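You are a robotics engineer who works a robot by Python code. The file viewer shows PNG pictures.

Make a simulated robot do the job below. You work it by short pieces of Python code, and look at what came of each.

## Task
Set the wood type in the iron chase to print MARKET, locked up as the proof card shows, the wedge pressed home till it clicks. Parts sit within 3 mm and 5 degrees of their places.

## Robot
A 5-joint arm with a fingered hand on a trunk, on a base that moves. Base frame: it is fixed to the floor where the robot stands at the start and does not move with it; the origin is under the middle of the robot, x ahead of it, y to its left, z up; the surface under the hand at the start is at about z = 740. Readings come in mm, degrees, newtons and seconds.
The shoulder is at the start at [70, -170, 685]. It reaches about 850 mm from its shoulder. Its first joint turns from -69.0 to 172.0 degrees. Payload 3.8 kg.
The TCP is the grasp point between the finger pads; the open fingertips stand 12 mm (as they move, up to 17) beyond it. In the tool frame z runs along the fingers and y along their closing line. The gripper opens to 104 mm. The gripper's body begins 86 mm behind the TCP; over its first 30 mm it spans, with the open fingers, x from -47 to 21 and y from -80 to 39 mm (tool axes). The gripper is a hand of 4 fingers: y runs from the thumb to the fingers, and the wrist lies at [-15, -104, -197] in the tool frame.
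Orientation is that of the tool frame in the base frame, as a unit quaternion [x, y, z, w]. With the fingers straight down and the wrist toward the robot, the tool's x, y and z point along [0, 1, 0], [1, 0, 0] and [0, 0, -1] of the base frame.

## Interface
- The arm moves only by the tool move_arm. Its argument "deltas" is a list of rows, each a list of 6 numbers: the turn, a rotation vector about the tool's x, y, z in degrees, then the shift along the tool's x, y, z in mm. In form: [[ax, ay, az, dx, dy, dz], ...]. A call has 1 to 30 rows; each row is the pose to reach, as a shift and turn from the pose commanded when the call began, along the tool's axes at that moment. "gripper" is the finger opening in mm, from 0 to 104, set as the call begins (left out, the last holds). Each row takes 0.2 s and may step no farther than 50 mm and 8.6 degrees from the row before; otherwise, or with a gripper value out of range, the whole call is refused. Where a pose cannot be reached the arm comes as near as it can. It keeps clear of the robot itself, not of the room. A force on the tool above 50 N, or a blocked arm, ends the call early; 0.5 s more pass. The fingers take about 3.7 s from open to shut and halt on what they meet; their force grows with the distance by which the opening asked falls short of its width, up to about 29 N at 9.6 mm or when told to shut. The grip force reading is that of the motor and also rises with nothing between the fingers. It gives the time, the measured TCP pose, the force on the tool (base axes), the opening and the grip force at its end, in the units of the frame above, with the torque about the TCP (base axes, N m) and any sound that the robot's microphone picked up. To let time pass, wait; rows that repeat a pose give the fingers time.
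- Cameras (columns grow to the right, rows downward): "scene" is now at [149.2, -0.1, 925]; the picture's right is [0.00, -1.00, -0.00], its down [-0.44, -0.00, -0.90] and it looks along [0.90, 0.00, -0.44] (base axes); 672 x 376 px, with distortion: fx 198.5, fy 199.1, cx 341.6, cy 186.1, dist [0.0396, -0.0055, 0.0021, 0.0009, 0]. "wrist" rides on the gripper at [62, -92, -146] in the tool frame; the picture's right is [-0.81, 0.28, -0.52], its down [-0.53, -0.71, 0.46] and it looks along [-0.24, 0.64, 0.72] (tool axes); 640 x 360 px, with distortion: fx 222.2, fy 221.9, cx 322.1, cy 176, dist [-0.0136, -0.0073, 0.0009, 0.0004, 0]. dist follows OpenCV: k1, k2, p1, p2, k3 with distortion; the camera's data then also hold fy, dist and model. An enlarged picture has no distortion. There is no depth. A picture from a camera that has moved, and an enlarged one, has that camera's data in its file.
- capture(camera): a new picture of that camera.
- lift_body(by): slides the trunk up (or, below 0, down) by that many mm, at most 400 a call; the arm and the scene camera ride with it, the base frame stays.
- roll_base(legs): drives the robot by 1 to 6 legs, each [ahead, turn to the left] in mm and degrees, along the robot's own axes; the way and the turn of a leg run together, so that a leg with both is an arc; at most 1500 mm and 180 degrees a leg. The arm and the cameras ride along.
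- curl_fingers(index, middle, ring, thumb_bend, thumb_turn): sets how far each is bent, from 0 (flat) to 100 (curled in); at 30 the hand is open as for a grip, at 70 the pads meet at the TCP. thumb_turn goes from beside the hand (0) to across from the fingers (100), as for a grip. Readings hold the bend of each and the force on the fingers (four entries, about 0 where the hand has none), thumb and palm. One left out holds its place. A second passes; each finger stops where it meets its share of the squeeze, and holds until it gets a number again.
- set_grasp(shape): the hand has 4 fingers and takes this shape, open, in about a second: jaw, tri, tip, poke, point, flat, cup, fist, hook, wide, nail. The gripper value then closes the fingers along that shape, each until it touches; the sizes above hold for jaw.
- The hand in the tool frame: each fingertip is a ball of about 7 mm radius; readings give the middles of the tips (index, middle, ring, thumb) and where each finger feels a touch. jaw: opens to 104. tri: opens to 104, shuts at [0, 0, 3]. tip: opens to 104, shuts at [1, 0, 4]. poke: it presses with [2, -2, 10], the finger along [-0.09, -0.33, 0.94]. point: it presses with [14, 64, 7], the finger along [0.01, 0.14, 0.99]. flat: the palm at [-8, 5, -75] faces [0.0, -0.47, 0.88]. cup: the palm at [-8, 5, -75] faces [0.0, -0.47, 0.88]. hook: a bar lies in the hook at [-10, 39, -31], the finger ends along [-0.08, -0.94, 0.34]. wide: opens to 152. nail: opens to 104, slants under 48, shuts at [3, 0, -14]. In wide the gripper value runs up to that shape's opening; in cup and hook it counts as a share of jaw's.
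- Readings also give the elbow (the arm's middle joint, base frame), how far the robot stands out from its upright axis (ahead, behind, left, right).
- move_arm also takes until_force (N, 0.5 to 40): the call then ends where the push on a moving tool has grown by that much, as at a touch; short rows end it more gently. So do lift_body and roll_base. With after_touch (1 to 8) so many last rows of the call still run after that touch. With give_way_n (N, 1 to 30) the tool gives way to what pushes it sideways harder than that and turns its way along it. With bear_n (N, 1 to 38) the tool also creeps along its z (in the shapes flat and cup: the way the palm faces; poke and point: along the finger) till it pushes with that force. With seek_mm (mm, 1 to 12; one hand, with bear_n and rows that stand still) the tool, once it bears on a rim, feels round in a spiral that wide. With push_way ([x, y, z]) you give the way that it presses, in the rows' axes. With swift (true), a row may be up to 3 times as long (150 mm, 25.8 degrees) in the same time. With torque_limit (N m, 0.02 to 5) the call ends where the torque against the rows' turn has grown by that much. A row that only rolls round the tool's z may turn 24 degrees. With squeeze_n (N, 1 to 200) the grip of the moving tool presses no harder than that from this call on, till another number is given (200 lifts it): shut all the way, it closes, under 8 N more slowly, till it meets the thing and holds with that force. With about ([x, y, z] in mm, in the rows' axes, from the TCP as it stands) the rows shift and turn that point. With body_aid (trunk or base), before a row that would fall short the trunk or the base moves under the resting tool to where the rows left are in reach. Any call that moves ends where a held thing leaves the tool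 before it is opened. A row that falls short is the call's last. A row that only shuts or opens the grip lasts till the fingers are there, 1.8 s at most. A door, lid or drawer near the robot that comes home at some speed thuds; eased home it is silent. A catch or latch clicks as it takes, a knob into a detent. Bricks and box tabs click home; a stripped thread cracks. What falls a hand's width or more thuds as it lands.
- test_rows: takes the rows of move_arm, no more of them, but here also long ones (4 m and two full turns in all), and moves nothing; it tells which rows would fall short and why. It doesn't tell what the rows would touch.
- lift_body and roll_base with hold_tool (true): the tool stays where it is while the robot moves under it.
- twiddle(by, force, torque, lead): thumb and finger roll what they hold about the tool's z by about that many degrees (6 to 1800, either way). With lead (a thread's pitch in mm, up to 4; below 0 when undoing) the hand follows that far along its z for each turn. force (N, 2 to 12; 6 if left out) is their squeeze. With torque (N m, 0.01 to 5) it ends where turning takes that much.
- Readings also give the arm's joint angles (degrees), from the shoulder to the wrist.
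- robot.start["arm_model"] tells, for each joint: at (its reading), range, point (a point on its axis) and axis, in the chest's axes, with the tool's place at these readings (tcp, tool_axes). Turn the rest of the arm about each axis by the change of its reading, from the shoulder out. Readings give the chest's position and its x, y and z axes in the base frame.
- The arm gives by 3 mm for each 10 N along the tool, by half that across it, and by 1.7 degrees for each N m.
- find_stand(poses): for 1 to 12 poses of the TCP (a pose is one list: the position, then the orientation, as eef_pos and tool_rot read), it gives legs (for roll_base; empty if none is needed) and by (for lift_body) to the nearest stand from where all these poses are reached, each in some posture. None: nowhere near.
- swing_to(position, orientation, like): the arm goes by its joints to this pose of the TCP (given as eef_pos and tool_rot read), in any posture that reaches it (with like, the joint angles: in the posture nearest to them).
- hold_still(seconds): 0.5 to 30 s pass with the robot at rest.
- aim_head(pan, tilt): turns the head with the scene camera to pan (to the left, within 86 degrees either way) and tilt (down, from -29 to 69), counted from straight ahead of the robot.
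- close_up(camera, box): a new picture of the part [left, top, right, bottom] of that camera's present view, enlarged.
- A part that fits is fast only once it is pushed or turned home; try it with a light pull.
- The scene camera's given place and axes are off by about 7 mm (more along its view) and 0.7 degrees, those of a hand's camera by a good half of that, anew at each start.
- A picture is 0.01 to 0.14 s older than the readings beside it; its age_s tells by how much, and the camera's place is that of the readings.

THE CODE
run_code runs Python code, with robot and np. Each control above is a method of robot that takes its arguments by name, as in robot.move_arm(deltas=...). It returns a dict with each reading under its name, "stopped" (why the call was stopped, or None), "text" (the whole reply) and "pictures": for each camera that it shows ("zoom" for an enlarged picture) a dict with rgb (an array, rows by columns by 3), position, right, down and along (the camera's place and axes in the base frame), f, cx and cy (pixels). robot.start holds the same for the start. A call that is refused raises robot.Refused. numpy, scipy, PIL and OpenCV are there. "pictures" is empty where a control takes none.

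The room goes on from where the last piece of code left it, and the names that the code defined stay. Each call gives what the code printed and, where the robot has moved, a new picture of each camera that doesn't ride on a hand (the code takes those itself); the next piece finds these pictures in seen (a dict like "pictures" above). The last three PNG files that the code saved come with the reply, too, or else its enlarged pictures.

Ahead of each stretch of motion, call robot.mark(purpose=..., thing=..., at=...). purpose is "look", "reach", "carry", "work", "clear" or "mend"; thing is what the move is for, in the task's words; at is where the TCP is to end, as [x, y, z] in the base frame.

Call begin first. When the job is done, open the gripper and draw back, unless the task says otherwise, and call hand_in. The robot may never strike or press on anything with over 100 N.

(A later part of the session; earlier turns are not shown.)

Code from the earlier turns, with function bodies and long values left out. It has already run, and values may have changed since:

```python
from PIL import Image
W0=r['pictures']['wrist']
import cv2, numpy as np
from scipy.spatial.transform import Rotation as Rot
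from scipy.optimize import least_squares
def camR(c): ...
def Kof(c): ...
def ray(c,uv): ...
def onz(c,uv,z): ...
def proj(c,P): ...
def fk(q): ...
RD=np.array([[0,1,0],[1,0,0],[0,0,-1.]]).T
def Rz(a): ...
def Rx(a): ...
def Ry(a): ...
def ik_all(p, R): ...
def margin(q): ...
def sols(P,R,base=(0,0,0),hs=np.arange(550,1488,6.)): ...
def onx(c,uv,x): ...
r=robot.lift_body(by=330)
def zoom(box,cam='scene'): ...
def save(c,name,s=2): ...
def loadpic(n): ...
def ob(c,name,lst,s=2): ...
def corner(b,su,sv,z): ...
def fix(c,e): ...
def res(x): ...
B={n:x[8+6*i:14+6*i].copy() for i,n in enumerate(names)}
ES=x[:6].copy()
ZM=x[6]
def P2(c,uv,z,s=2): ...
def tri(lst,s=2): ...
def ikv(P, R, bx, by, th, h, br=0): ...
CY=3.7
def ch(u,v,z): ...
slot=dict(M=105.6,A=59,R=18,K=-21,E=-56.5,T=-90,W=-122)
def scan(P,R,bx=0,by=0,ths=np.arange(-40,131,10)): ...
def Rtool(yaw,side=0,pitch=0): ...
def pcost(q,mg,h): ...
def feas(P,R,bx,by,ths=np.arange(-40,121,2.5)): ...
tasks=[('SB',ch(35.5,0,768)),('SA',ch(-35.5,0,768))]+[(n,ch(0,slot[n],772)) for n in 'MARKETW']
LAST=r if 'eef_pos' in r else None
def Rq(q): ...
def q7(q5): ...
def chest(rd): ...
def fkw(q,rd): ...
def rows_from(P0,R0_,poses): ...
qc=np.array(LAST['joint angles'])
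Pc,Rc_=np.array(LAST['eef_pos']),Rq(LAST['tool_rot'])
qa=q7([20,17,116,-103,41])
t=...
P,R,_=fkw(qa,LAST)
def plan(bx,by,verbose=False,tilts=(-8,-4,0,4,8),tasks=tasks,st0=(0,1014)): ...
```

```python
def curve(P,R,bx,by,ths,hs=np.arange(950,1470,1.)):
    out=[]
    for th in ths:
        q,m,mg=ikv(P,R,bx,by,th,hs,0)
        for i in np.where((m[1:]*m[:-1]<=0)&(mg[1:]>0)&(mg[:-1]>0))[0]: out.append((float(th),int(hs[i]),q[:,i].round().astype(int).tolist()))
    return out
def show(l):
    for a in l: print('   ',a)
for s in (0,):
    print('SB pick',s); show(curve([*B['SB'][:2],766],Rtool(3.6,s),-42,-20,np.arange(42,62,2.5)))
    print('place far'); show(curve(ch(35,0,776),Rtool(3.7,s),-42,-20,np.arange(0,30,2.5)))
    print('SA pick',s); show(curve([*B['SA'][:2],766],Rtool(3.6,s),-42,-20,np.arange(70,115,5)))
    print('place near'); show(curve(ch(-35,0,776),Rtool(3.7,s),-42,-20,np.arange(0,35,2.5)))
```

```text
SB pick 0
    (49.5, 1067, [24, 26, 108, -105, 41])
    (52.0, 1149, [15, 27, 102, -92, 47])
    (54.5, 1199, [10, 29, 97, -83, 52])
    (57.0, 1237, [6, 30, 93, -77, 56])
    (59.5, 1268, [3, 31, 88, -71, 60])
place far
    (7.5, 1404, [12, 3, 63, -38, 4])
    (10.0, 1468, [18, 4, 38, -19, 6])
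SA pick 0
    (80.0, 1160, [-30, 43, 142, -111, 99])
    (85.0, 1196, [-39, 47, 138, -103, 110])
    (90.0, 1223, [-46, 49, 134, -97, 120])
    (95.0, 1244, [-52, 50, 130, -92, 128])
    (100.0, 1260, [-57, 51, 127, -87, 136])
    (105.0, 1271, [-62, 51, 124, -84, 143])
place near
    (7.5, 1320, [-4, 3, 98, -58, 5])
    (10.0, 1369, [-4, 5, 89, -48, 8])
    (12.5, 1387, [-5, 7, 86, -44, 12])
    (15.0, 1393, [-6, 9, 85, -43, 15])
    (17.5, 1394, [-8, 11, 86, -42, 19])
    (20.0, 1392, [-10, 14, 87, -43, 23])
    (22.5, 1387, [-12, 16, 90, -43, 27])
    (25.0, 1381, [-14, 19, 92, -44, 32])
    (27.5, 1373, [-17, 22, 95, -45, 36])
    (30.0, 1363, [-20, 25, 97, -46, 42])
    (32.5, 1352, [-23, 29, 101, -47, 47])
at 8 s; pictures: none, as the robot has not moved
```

```python
LOG=[]
def rec(r,tag='',pr=True):
    global LAST
    LAST=r; LOG.append((tag,{k:v for k,v in r.items() if k not in('pictures','text')}))
    if pr:
        R=Rq(r['tool_rot']); 
        print(tag,'t',r['time'],'stop:',r['stopped'],'| P',r['eef_pos'],'ysp',ysp(R).round(1),'F',r['ft_force'],'w',r['width'],'gf',r['grip_force'],'h',r['chest position'][2],'base',r['robot x, y, heading'],'q',r['joint angles'])
        ex=[k for k in r if k not in robot.start]
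        if ex: print('   extra',{k:r[k] for k in ex})
    return r
def ysp(R):
    # yaw, side, pitch with R=Rz(yaw) RD Ry(side) Rx(pitch)
    a=Rot.from_matrix(RD.T@R).as_euler('ZYX',degrees=True); return np.array([-a[0],a[1],a[2]])
print(ysp(Rtool(20,-3,2)))
def look_at(P):
    c,Rc=chest(LAST); v=Rc.T@(np.array(P,float)-c)-[60,0,240]
    return float(np.clip(np.degrees(np.arctan2(v[1],v[0])),-86,86)),float(np.clip(np.degrees(np.arctan2(-v[2],np.hypot(v[0],v[1]))),-29,69))
show(curve([*B['SB'][:2],766],Rtool(3.6,-3),-42,-20,np.arange(50,60,1.5)))
show(curve(ch(35,0,776),Rtool(3.7,-3),-42,-20,np.arange(0,30,2.5)))
robot.mark(purpose='reach',thing='far strip',at=[*B['SB'][:2].round(),766])
rec(robot.roll_base(legs=[[-48,55]]),'roll');
```

```text
[20. -3.  2.]
    (51.5, 1043, [27, 28, 109, -110, 40])
    (53.0, 1110, [18, 29, 105, -100, 45])
    (54.5, 1150, [14, 30, 102, -94, 49])
    (56.0, 1181, [10, 31, 99, -88, 52])
    (57.5, 1208, [8, 32, 96, -84, 54])
    (59.0, 1230, [5, 32, 94, -80, 57])
    (10.0, 1152, [14, 7, 113, -90, 6])
    (12.5, 1249, [6, 9, 101, -71, 10])
    (15.0, 1301, [4, 11, 93, -61, 13])
    (17.5, 1335, [2, 13, 87, -54, 16])
    (20.0, 1358, [1, 15, 83, -50, 20])
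    (22.5, 1374, [-1, 16, 81, -46, 23])
    (25.0, 1386, [-2, 18, 79, -44, 26])
    (27.5, 1395, [-4, 20, 77, -42, 30])
roll t 10.6 stop: None | P [381.6, 401.0, 1276.2] ysp [54.6  0.  -0.1] F [-0.4, 0.0, 0.9] w 103.6 gf 0.1 h 1014.0 base [-39.6, -21.1, 54.6] q [127.0, -5.1, 0.0, 23.8, 0.0, -113.8, 5.1]
at 11 s; pictures: scene
```

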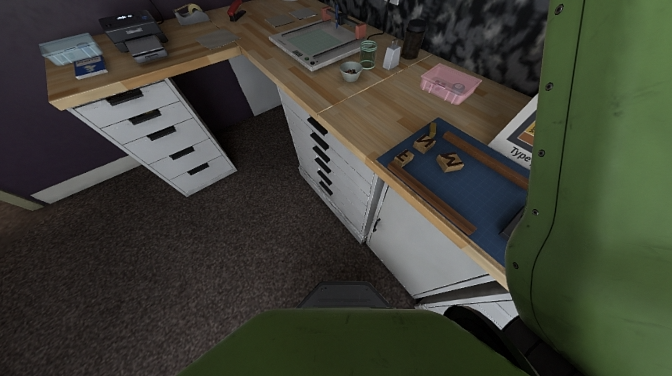

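```python
ZF=2.24
def boxedges(b,z0,cam,inner=False,Rm=None):
    # visible edges of a box b=(x,y,yaw,lu,lv,h) standing on z0
    Rm=Rz(b[2]) if Rm is None else Rm
    c=np.array([b[0],b[1],z0+b[5]/2]); hs=np.array(b[3:6])/2; l=Rm.T@(np.array(cam['position'])-c); E=[]
    vis=lambda ax,s: s*l[ax]>hs[ax]
    for ax in range(3):
        a,bb=[i for i in range(3) if i!=ax]
        for sa in (-1,1):
            for sb in (-1,1):
                if inner: ok=(ax!=2 and sb==1)
                else: ok=vis(a,sa) or vis(bb,sb)
                if ok:
                    p=np.zeros(3);p[a]=sa;p[bb]=sb;q=p.copy();p[ax]=-1;q[ax]=1
                    E.append((c+Rm@(p*hs),c+Rm@(q*hs),p,q))
    return E
Z0={n:0 for n in B}
def overlay(c,ns=None,e=None,s=2,extra=[]):
    cf=fix(c,ES if e is None else e); im=np.array(Image.fromarray(c['rgb']).resize((c['rgb'].shape[1]*s,c['rgb'].shape[0]*s),Image.LANCZOS))
    im=(255*(im/255.)**.75).astype(np.uint8)
    for n in (B if ns is None else ns):
        for p,q,_,_ in boxedges(B[n],ZM+Z0[n],cf,n=='CI'):
            if min((p-cf['position'])@cf['along'],(q-cf['position'])@cf['along'])<30: continue
            uv=(proj(cf,np.linspace(p,q,12))+.5)*s-.5
            if abs(uv).max()<2e4: cv2.polylines(im,[np.round(uv*16).astype(np.int32)],False,(0,255,0),1,cv2.LINE_AA,4)
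    for P,rad in extra:
        uv=(proj(cf,P)[0]+.5)*s-.5; d=(P-cf['position'])@cf['along']
        cv2.circle(im,tuple(np.round(uv*16).astype(int).tolist()),int(16*s*rad*cf['f']/d),(255,60,60),1,cv2.LINE_AA,4)
    return im
def zoomat(P,w=112,cam='scene',c=None):
    c=c or robot.capture(camera=cam)['pictures'][cam]
    uv=proj(c,P); H,Wd=c['rgb'].shape[:2]
    m=(uv.min(0)+uv.max(0))/2; w=max(w,np.ptp(uv[:,0])+24,(np.ptp(uv[:,1])+20)*16/9); w=min(w,Wd); h=min(w*9/16,H)
    l=np.clip(m[0]-w/2,0,Wd-w); t=np.clip(m[1]-h/2,0,H-h)
    return zoom([l,t,l+w,t+h],cam)
Z3a=zoomat([[490,260,760]]); Z3b=zoomat([[420,130,760]])
save(overlay(Z3a),'a.png',1); save(overlay(Z3b),'b.png',1)
```

```text
at 11 s; pictures: a.png, b.png
```

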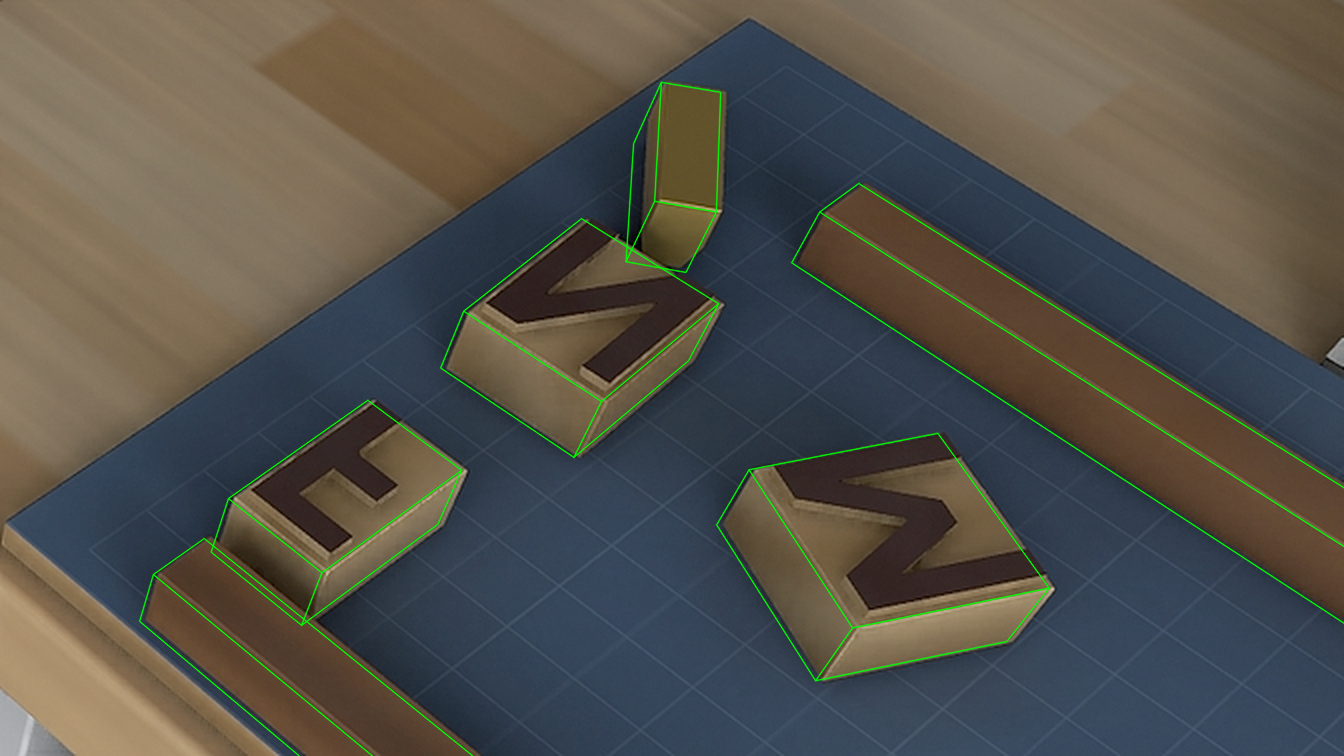

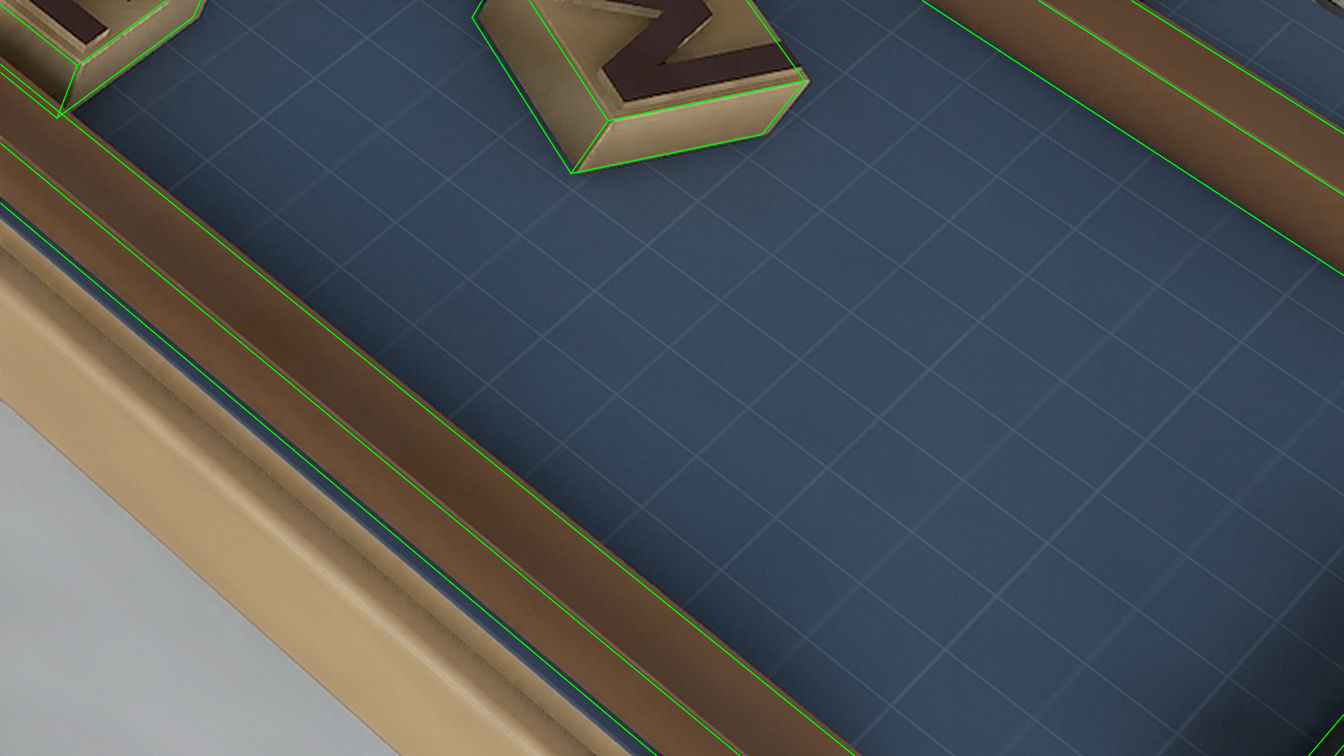

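```python
def stand(rd=None):
    rd=rd or LAST; c,Rc=chest(rd); b=rd['robot x, y, heading']
    return (c[0]+b[0])/2,(c[1]+b[1])/2,np.degrees(np.arctan2(Rc[1,0],Rc[0,0])),c[2]
def solve_side(P,yaw,pitch=0,st=None,s0=0):
    st=st or stand(); s=s0
    for i in range(20):
        q,m,mg=ikv(P,Rtool(yaw,s,pitch),*st); m2=ikv(P,Rtool(yaw,s+.1,pitch),*st)[1]
        if abs(m)<1e-3: break
        s-=np.clip(m/((m2-m)/.1),-8,8)
    return float(s),q,float(mg)
def solve_yaw(P,side,pitch=0,st=None,y0=0):
    st=st or stand(); y=y0
    for i in range(30):
        q,m,mg=ikv(P,Rtool(y,side,pitch),*st); m2=ikv(P,Rtool(y+.1,side,pitch),*st)[1]
        if abs(m)<1e-3: break
        y-=np.clip(m/((m2-m)/.1),-8,8)
    return float(y),q,float(mg)
def retime(poses,vmm=38,vdeg=7,acc=3,endmm=None):
    # dense poses -> rows with eased start and end
    d=[0]
    for (p,R),(p2,R2) in zip(poses[:-1],poses[1:]):
        d.append(d[-1]+max(np.linalg.norm(p2-p)/vmm,np.degrees(Rot.from_matrix(R.T@R2).magnitude())/vdeg)+1e-9)
    d=np.array(d); L=d[-1]; n=1
    while True:
        k=np.arange(n); v=np.minimum(1,np.minimum((k+1)/acc,(n-k)/(acc+1)))
        if v.sum()>=L: break
        n+=1
    s=np.cumsum(v)/v.sum()*L; out=[]
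    for si in s:
        i=min(np.searchsorted(d,si-1e-9),len(d)-1); i=max(i,1); t=(si-d[i-1])/(d[i]-d[i-1]); (p,R),(p2,R2)=poses[i-1],poses[i]
        out.append((p+(p2-p)*t,R@Rot.from_rotvec(Rot.from_matrix(R.T@R2).as_rotvec()*t).as_matrix()))
    return out
def fks(q5,st=None):
    st=st or stand(); p,R,pts=fk(q7(q5)); Bm=Rz(st[2]); c=np.array([st[0],st[1],st[3]]); return c+Bm@p,Bm@R,pts@Bm.T+c
def qnow(): return np.array(LAST['joint angles'])[[0,1,3,5,6]]
def jpath(qs,st=None,n=40,smooth=True):
    Q=np.concatenate([np.linspace(a,b,n,endpoint=False) for a,b in zip(qs[:-1],qs[1:])]+[[qs[-1]]])
    if smooth and len(qs)>2:
        for it in range(60): Q[1:-1]=(Q[:-2]+Q[1:-1]+Q[2:])/3
    return [fks(q,st)[:2] for q in Q]
def cur(): return np.array(LAST['eef_pos']),Rq(LAST['tool_rot'])
def run(poses,tag='',ref=None,test=True,**kw):
    P0,R0_=ref or cur(); rows=rows_from(P0,R0_,poses)
    assert len(rows)<=30,len(rows)
    if test:
        t=robot.test_rows(deltas=rows)
        if 'every row is in reach' not in t['text']: print(t['text']); raise RuntimeError('short')
    return rec(robot.move_arm(deltas=rows,**kw),tag)
st=stand(); print(st)
show(curve([*B['SB'][:2],766],Rtool(3.6,-3),st[0],st[1],[st[2]]))
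st2=(*st[:3],1150)
for z in (766,800,830,860): print(z,solve_side([*B['SB'][:2],z],3.6,st=st2))
qh=solve_side([*B['SB'][:2],800],3.6,st=st2)[1]
ps=retime(jpath([qnow(),qh],st2)); print(len(ps))
for p,R in ps: print(p.round(),ysp(R).round())
```

```text
(np.float64(-40.85), np.float64(-20.950000000000003), np.float64(54.54890989101748), np.float64(1014.0))
    (54.54890989101748, 1147, [14, 30, 103, -94, 48])
766 (-2.8701126445003027, array([ 13.56,  29.88, 102.33, -93.62,  48.67]), 21.38030246297504)
800 (-4.535016458558076, array([  16.88,   30.59,  105.09, -100.22,   46.09]), 14.77516963274904)
830 (-5.6893602377868735, array([  20.15,   31.15,  107.06, -105.65,   43.75]), 9.35124924091025)
860 (-6.533223515997611, array([  23.7 ,   31.66,  108.62, -110.7 ,   41.39]), 4.303211165548902)
23
[ 391.  405. 1404.] [54.  1.  0.]
[ 408.  412. 1386.] [52.  2.  1.]
[ 432.  420. 1358.] [49.  4.  2.]
[ 456.  426. 1329.] [46.  6.  2.]
[ 477.  430. 1298.] [43.  7.  3.]
[ 498.  431. 1266.] [40.  8.  4.]
[ 517.  430. 1233.] [37.  9.  5.]
[ 535.  426. 1200.] [33. 10.  6.]
[ 551.  420. 1166.] [30. 10.  7.]
[ 566.  411. 1132.] [27. 10.  7.]
[ 579.  400. 1098.] [24.  9.  8.]
[ 590.  387. 1064.] [21.  9.  8.]
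[ 599.  371. 1031.] [18.  8.  8.]
[606. 353. 998.] [15.  7.  8.]
[611. 333. 967.] [13.  6.  8.]
[614. 310. 936.] [10.  5.  7.]
[614. 286. 907.] [8. 3. 6.]
[612. 260. 879.] [7. 2. 5.]
[607. 232. 854.] [ 5. -0.  4.]
[598. 204. 830.] [ 4. -2.  2.]
[590. 182. 815.] [ 4. -3.  1.]
[583. 167. 805.] [ 4. -4.  0.]
[580. 159. 800.] [ 4. -5. -0.]
at 11 s; pictures: none, as the robot has not moved
```

```python
rec(robot.lift_body(by=136),'lift')
r=rec(robot.set_grasp(shape='tri'),'tri'); print(r['fingertips'],r['bend'])
qh=solve_side([*B['SB'][:2],797],3.6)[1]
r=run(retime(jpath([qnow(),qh])),'hover',gripper=44); print(r['fingertips'],r['bend'])
pn,tl=look_at([*B['SB'][:2],766]); rec(robot.aim_head(pan=pn,tilt=tl),'head');
```

```text
lift t 12.7 stop: None | P [381.7, 400.2, 1411.9] ysp [54.5  0.   0. ] F [0.2, 0.2, 0.1] w 103.6 gf 0.2 h 1150.2 base [-39.6, -21.1, 54.6] q [127.0, -5.1, 0.0, 23.8, 0.0, -113.8, 5.1]
tri t 13.6 stop: None | P [381.7, 400.3, 1412.2] ysp [54.5  0.   0. ] F [-0.1, 0.0, -0.3] w 102.1 gf 0.0 h 1150.2 base [-39.6, -21.1, 54.6] q [127.1, -5.1, 0.0, 23.7, 0.0, -113.8, 5.1]
[[8.1, 58.6, 3.7], [-9.6, 59.5, 4.3], [-24.9, -8.1, -49.9], [-0.4, -59.0, 1.9]] [31.0, 30.0, 92.0, 30.0, 97.0]
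hover t 18.9 stop: None | P [580.3, 159.0, 798.2] ysp [ 3.7 -4.5  0.1] F [-0.1, 0.8, 0.0] w 44.2 gf 0.0 h 1150.2 base [-39.6, -21.1, 54.6] q [16.8, 30.6, 0.0, 104.7, 0.0, -99.7, 46.2]
   extra {"joints allow a turn about the tool's z of": [0.0, 0.0]}
[[9.0, 29.1, 3.8], [-8.8, 29.0, 5.0], [-24.8, -7.2, -55.8], [-0.2, -29.3, 3.1]] [53.0, 53.0, 95.0, 52.0, 100.0]
head t 20.4 stop: None | P [580.2, 159.4, 798.2] ysp [ 3.7 -4.5  0.1] F [1.4, 0.2, 0.6] w 44.2 gf 0.1 h 1150.2 base [-39.6, -21.1, 54.6] q [16.9, 30.5, 0.0, 104.6, 0.0, -99.7, 46.2]
at 20 s; pictures: scene
```

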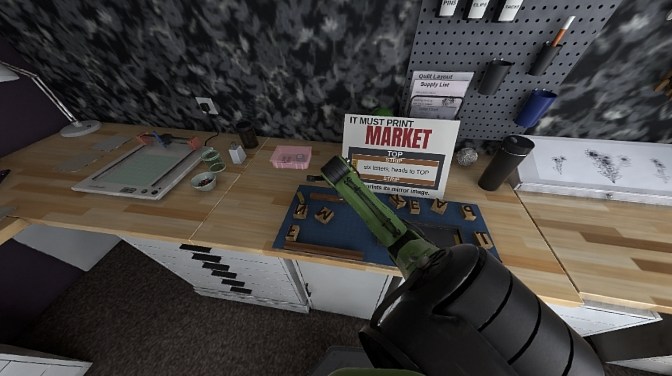

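```python
def tipsw(rd=None):
    rd=rd or LAST; return np.array(rd['eef_pos'])+np.array(rd['fingertips'])@Rq(rd['tool_rot']).T
EW=np.zeros(6)
def wcap():
    c=robot.capture(camera='wrist')['pictures']['wrist']; return c
W1=wcap(); W1rd=LAST
save(overlay(W1,e=EW,extra=[(p,7) for p in tipsw()[[0,1,3]]]),'a.png',1)
W1z=zoomat(tipsw()[[0,1,3]],w=220,cam='wrist',c=W1)
save(overlay(W1z,e=EW,extra=[(p,7) for p in tipsw()[[0,1,3]]]),'b.png',1)
Z4a=zoomat([[490,240,760]]); Z4b=zoomat([[560,-230,760]])
save(np.vstack([overlay(Z4a),overlay(Z4b)]),'c.png',1)
```

```text
at 20 s; pictures: a.png, b.png, c.png
```

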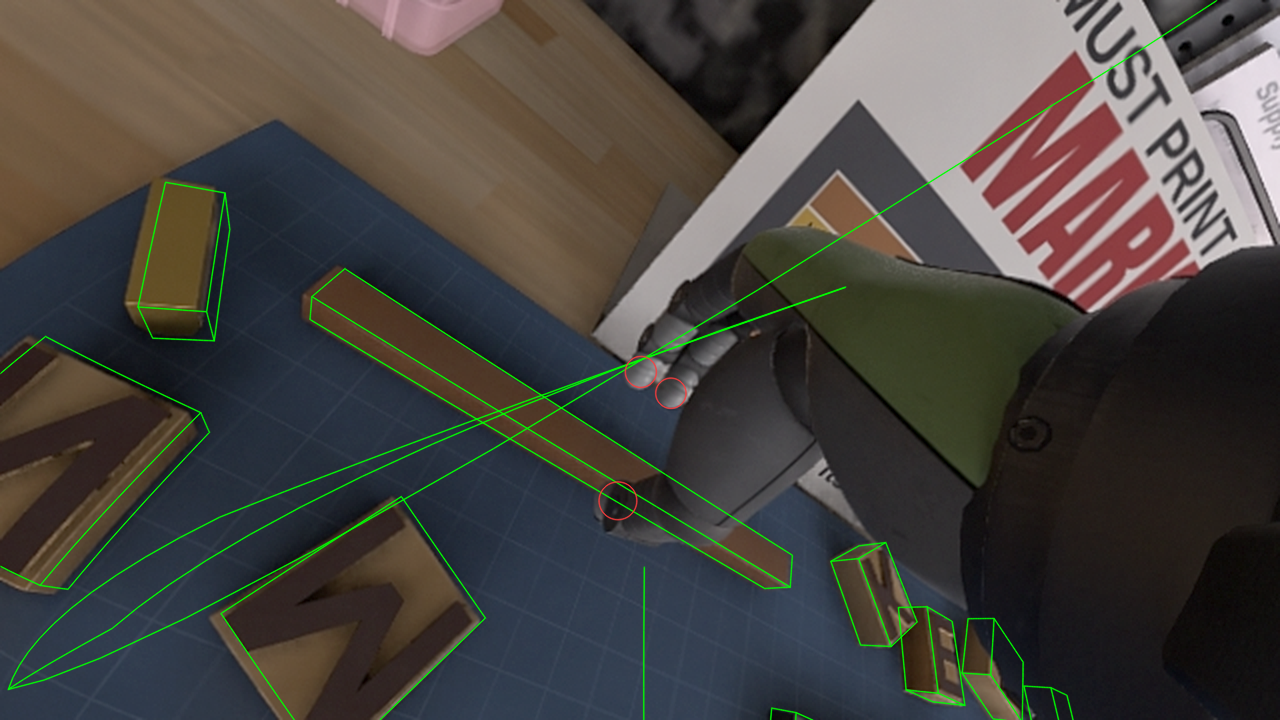

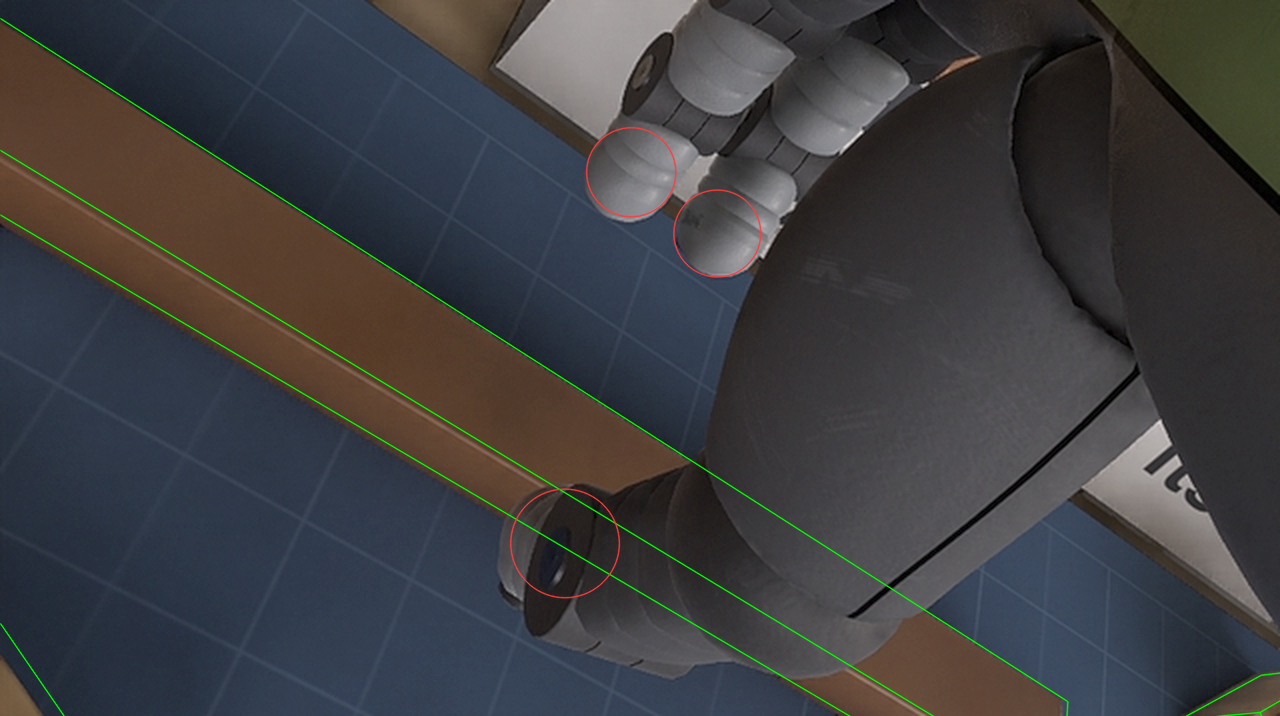

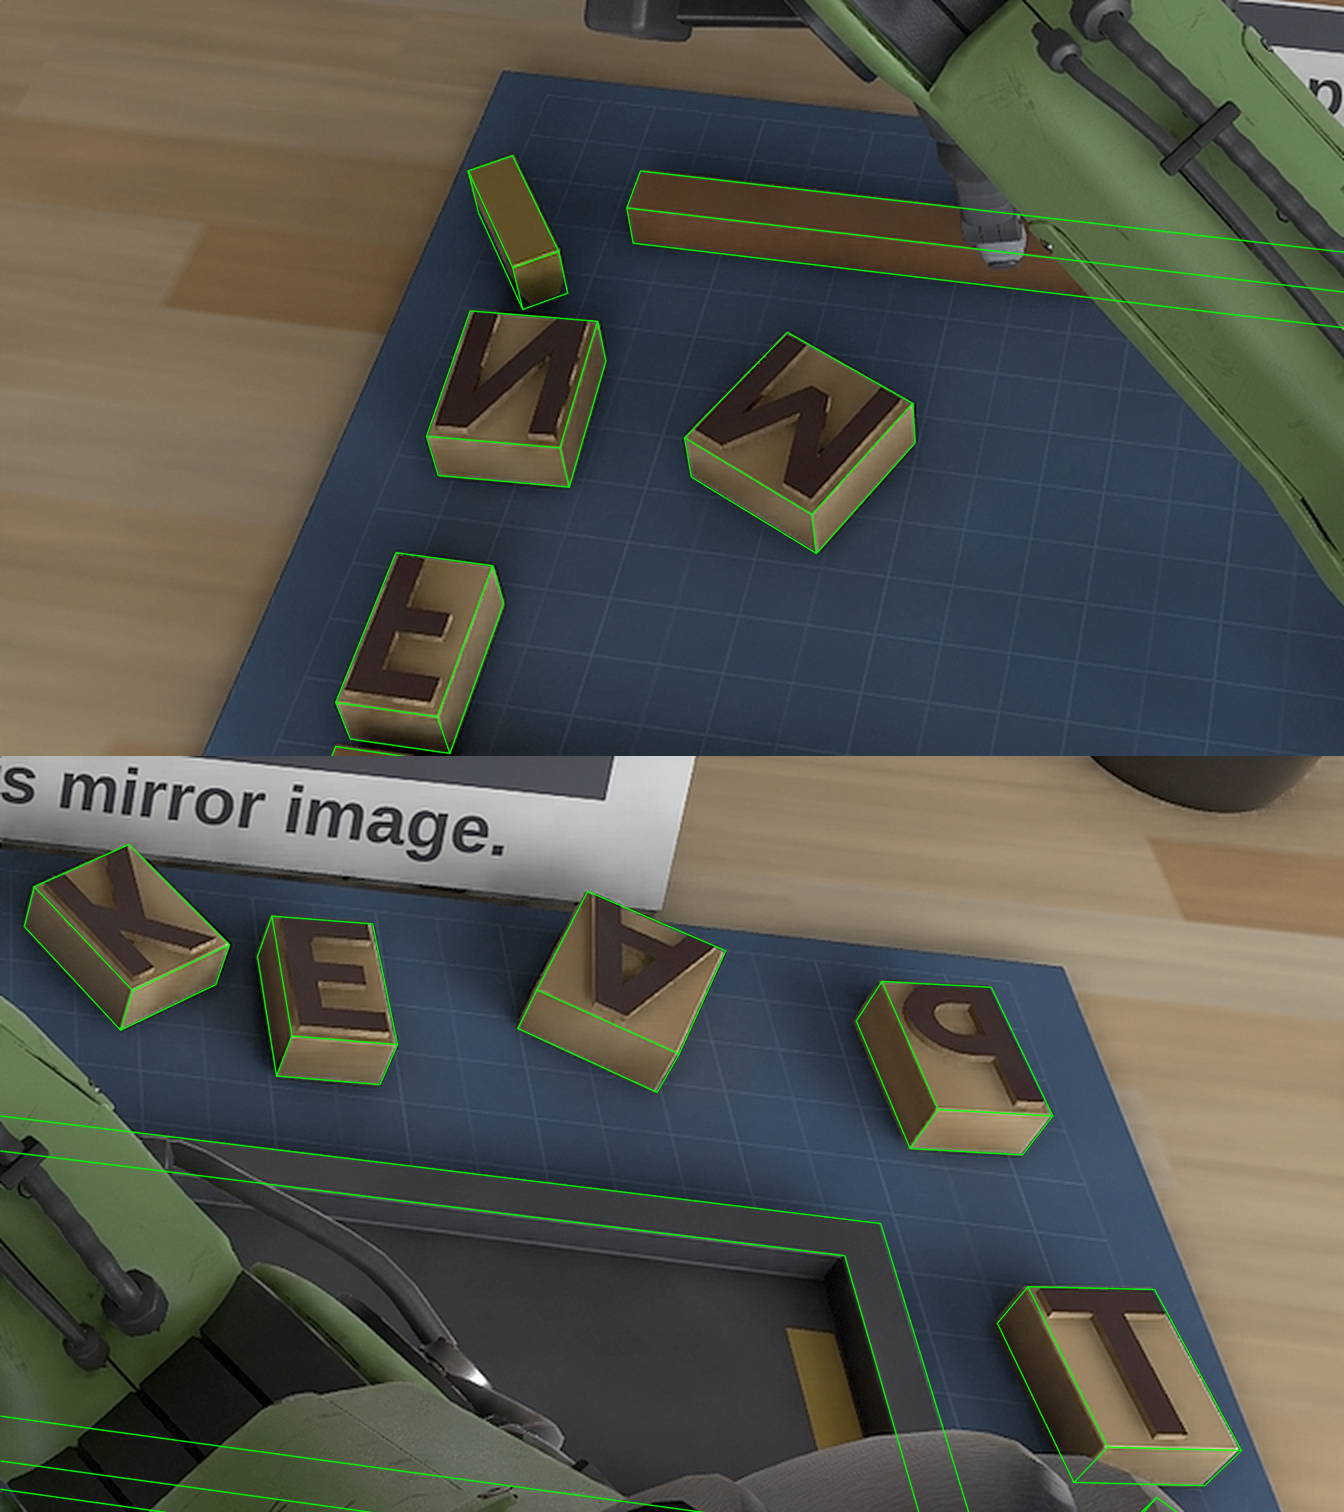

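```python
from scipy.ndimage import map_coordinates, gaussian_filter1d
def inview(cf,P):
    q=(np.atleast_2d(P)-cf['position'])@camR(cf); return (q[:,2]>30)&(np.hypot(q[:,0],q[:,1])<2.0*q[:,2])
def drawE(im,cf,E,s,col=(0,255,0)):
    for e_ in E:
        P=np.linspace(e_[0],e_[1],24); P=P[inview(cf,P)]
        if len(P)<2: continue
        uv=(proj(cf,P)+.5)*s-.5
        cv2.polylines(im,[np.round(uv*16).astype(np.int32)],False,col,1,cv2.LINE_AA,4)
def big(c,s,g=.75):
    im=np.array(Image.fromarray(c['rgb']).resize((int(c['rgb'].shape[1]*s),int(c['rgb'].shape[0]*s)),Image.LANCZOS))
    return (255*(im/255.)**g).astype(np.uint8)
def overlay(c,ns=None,e=None,s=2,extra=[],E2=[]):
    cf=fix(c,ES if e is None else e); im=big(c,s)
    for n in (B if ns is None else ns): drawE(im,cf,boxedges(B[n],ZM+Z0[n],cf,n=='CI'),s)
    drawE(im,cf,E2,s,(0,255,255))
    for P,rad in extra:
        uv=(proj(cf,P)[0]+.5)*s-.5; d=(P-cf['position'])@cf['along']
        cv2.circle(im,tuple(np.round(uv*16).astype(int).tolist()),int(16*s*rad*cf['f']/d),(255,60,60),1,cv2.LINE_AA,4)
    return im
def find_edges(cf,E,rng,step=7,thr=1.2):
    im=255*(cf['rgb']/255.)**.75; H,Wd=im.shape[:2]; out=[]
    for k,e_ in enumerate(E):
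        p,q=e_[:2]; ts=np.linspace(0,1,600); P=p+ts[:,None]*(q-p); ok=inview(cf,P)
        if ok.sum()<3: continue
        ts=ts[ok]; uv=proj(cf,P[ok]); L=np.r_[0,np.cumsum(np.linalg.norm(np.diff(uv,axis=0),axis=1))]
        for l in np.arange(5,L[-1]-4,step):
            i=min(np.searchsorted(L,l),len(L)-2); c0=uv[i]
            if not(rng+6<c0[0]<Wd-rng-6 and rng+6<c0[1]<H-rng-6): continue
            d=uv[i+1]-uv[i]; d/=np.linalg.norm(d); nr=np.array([-d[1],d[0]])
            a=np.arange(-4,4.1,1); b=np.arange(-rng-3,rng+3.01,.25)
            G=c0+a[:,None,None]*d+b[None,:,None]*nr
            pr=np.stack([map_coordinates(im[...,j],[G[...,1],G[...,0]],order=1).mean(0) for j in range(3)])
            g=np.linalg.norm(gaussian_filter1d(pr,3,axis=1,order=1),axis=0)*4
            g=gaussian_filter1d(g,2.5)
            pk=[j for j in range(1,len(b)-1) if g[j]>=g[j-1] and g[j]>g[j+1] and abs(b[j])<=rng and g[j]>thr]
            if not pk: continue
            j=max(pk,key=lambda j:g[j]*np.exp(-.5*(b[j]/rng)**2))
            out.append((k,ts[i],c0+b[j]*nr,nr,min(1,g[j]/5)))
    return out
def edge_res(cf,E,pts):
    if not pts: return np.zeros(0)
    P=np.array([E[k][0]+t*(E[k][1]-E[k][0]) for k,t,_,_,_ in pts])
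    return ((proj(cf,P)-np.array([p[2] for p in pts]))*np.array([p[3] for p in pts])).sum(1)*np.array([p[4] for p in pts])
# coarse start from hand-picked corners
def cw(n,su,sv,lv): return corner(B[n],su,sv,ZM+Z0[n]+lv*B[n][5])
man=[(W1,cw('SB',1,1,1),(338,267)),(W1,cw('SB',-1,1,1),(302,295)),(W1,cw('SB',1,-1,1),(793,555)),(W1,cw('W',-1,1,1),(125,303)),(W1,cw('W',1,-1,1),(216,188)),(W1,cw('M',1,-1,1),(481,618)),(W1,cw('M',-1,1,1),(210,614)),
     (W0,cw('CO',1,1,1),(275,530)),(W0,cw('CO',1,-1,1),(685,673)),(W0,cw('CI',1,-1,1),(668,690)),(W0,cw('K',-1,-1,1),(505,483)),(W0,cw('SB',1,-1,1),(329,413))]
tp=tipsw(W1rd)
WT=[(W1z,tp[0],(630,177)),(W1z,tp[1],(717,233))]
def rw(e): return np.concatenate([(proj(fix(c,e),P)[0]-((np.array(uv)+.5)/2-.5))/.7 for c,P,uv in man]+[(proj(fix(c,e),P)[0]-((np.array(uv)+.5)/2-.5))/2 for c,P,uv in WT]+[e[:3]/.4,e[3:]/3.5])
f=least_squares(rw,np.zeros(6)); print(f.x,f.fun.round(1)); EW=f.x
W1a=zoomat([cw('W',-1,1,1),cw('W',1,1,1),cw('SB',1,1,1),cw('N',1,-1,0)],w=200,cam='wrist',c=W1)
W1b=zoomat([cw('M',-1,1,1),cw('M',1,1,1),cw('M',1,-1,1)],w=200,cam='wrist',c=W1)
W1c=zoomat([cw('SB',1,-1,1),cw('K',1,1,1),cw('E',-1,1,1)],w=160,cam='wrist',c=W1)
save(np.vstack([np.hstack([overlay(c,e=EW,s=1.25) for c in (W1a,W1b)]),np.hstack([overlay(c,e=EW,s=1.25,extra=[(p,7) for p in tp[[0,1,3]]]) for c in (W1c,W1z)])]),'a.png',1)
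```

```text
[-0.3   0.3  -0.21 -0.23 -0.6   2.07] [ 0.  -1.4  1.6 -1.3 -2.2 -0.1  0.5  0.3 -0.3 -0.5 -0.5  1.2  0.3  1.6  0.4  0.5  0.4  0.8  0.1  0.6  0.5 -1.4  1.6  1.4 -1.2 -1.9 -1.3 -0.4 -0.8  0.7 -0.5
 -0.1 -0.2  0.6]
at 20 s; pictures: a.png
```

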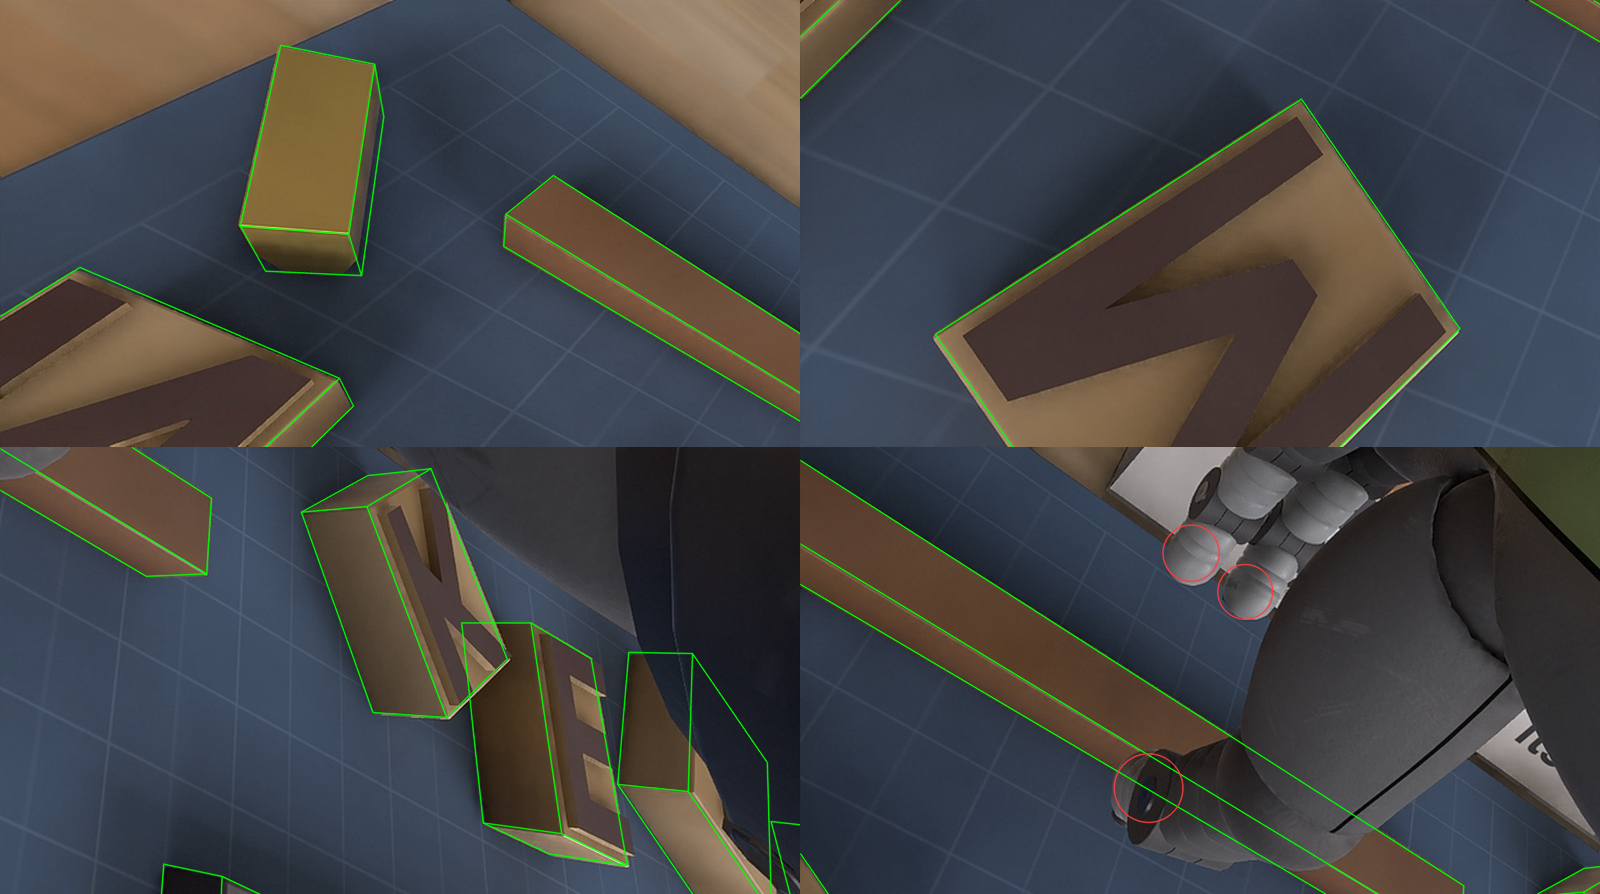

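```python
def line(P1,R1,P0=None,R0_=None,n=20):
    if P0 is None: P0,R0_=cur()
    rv=Rot.from_matrix(R0_.T@R1).as_rotvec(); P1=np.array(P1,float)
    return [(P0+(P1-P0)*t,R0_@Rot.from_rotvec(rv*t).as_matrix()) for t in np.linspace(0,1,n)]
def fing(r=None):
    r=r or LAST; print('   tips',r['fingertips'],'bend',r['bend'],'ff',r['finger forces'],'M',r['moment'])
Pg=np.array([*B['SB'][:2],765.0]); s,q,mg=solve_side(Pg,3.6)
run(retime(line(Pg,Rtool(3.6,s)),vmm=12),'down'); 
r=rec(robot.move_arm(deltas=[[0]*6],gripper=0,squeeze_n=10),'grip'); fing()
W2=wcap(); save(overlay(W2,e=EW,extra=[(p,7) for p in tipsw()[[0,1,3]]]),'a.png',1)
z=zoomat([[560,220,760]]); save(overlay(z,extra=[(p,7) for p in tipsw()[[0,1,3]]]),'b.png',1)
```

```text
down t 21.8 stop: None | P [579.1, 159.6, 763.4] ysp [ 3.6 -2.6 -0.1] F [-0.2, 0.2, 0.3] w 44.2 gf 0.0 h 1150.2 base [-39.6, -21.1, 54.6] q [13.6, 29.8, 0.0, 101.9, 0.0, -93.0, 48.8]
   extra {"joints allow a turn about the tool's z of": [0.0, 0.0]}
grip t 24.1 stop: None | P [579.0, 159.5, 763.6] ysp [ 3.6 -2.6 -0.1] F [0.4, -0.5, 0.2] w 12.4 gf 10.6 h 1150.2 base [-39.6, -21.1, 54.6] q [13.6, 29.8, 0.0, 101.9, 0.0, -93.0, 48.8]
   extra {'mean force': [-0.02, 0.14, 0.18], 'touch': [[8.3, 7.4, 4.2], [-7.3, 6.7, 4.2], None, [-0.6, -11.4, 3.1]], "joints allow a turn about the tool's z of": [0.0, 0.0]}
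   tips [[7.6, 12.1, 4.9], [-7.1, 11.7, 3.4], [-25.1, -6.5, -61.3], [-0.1, -16.9, 2.5]] bend [67.0, 67.0, 99.0, 64.0, 100.0] ff [4.6, 5.0, 0.0, 0.0, 9.9, 0.0] M [0.02, 0.02, 0.0]
at 24 s; pictures: scene, a.png, b.png
```

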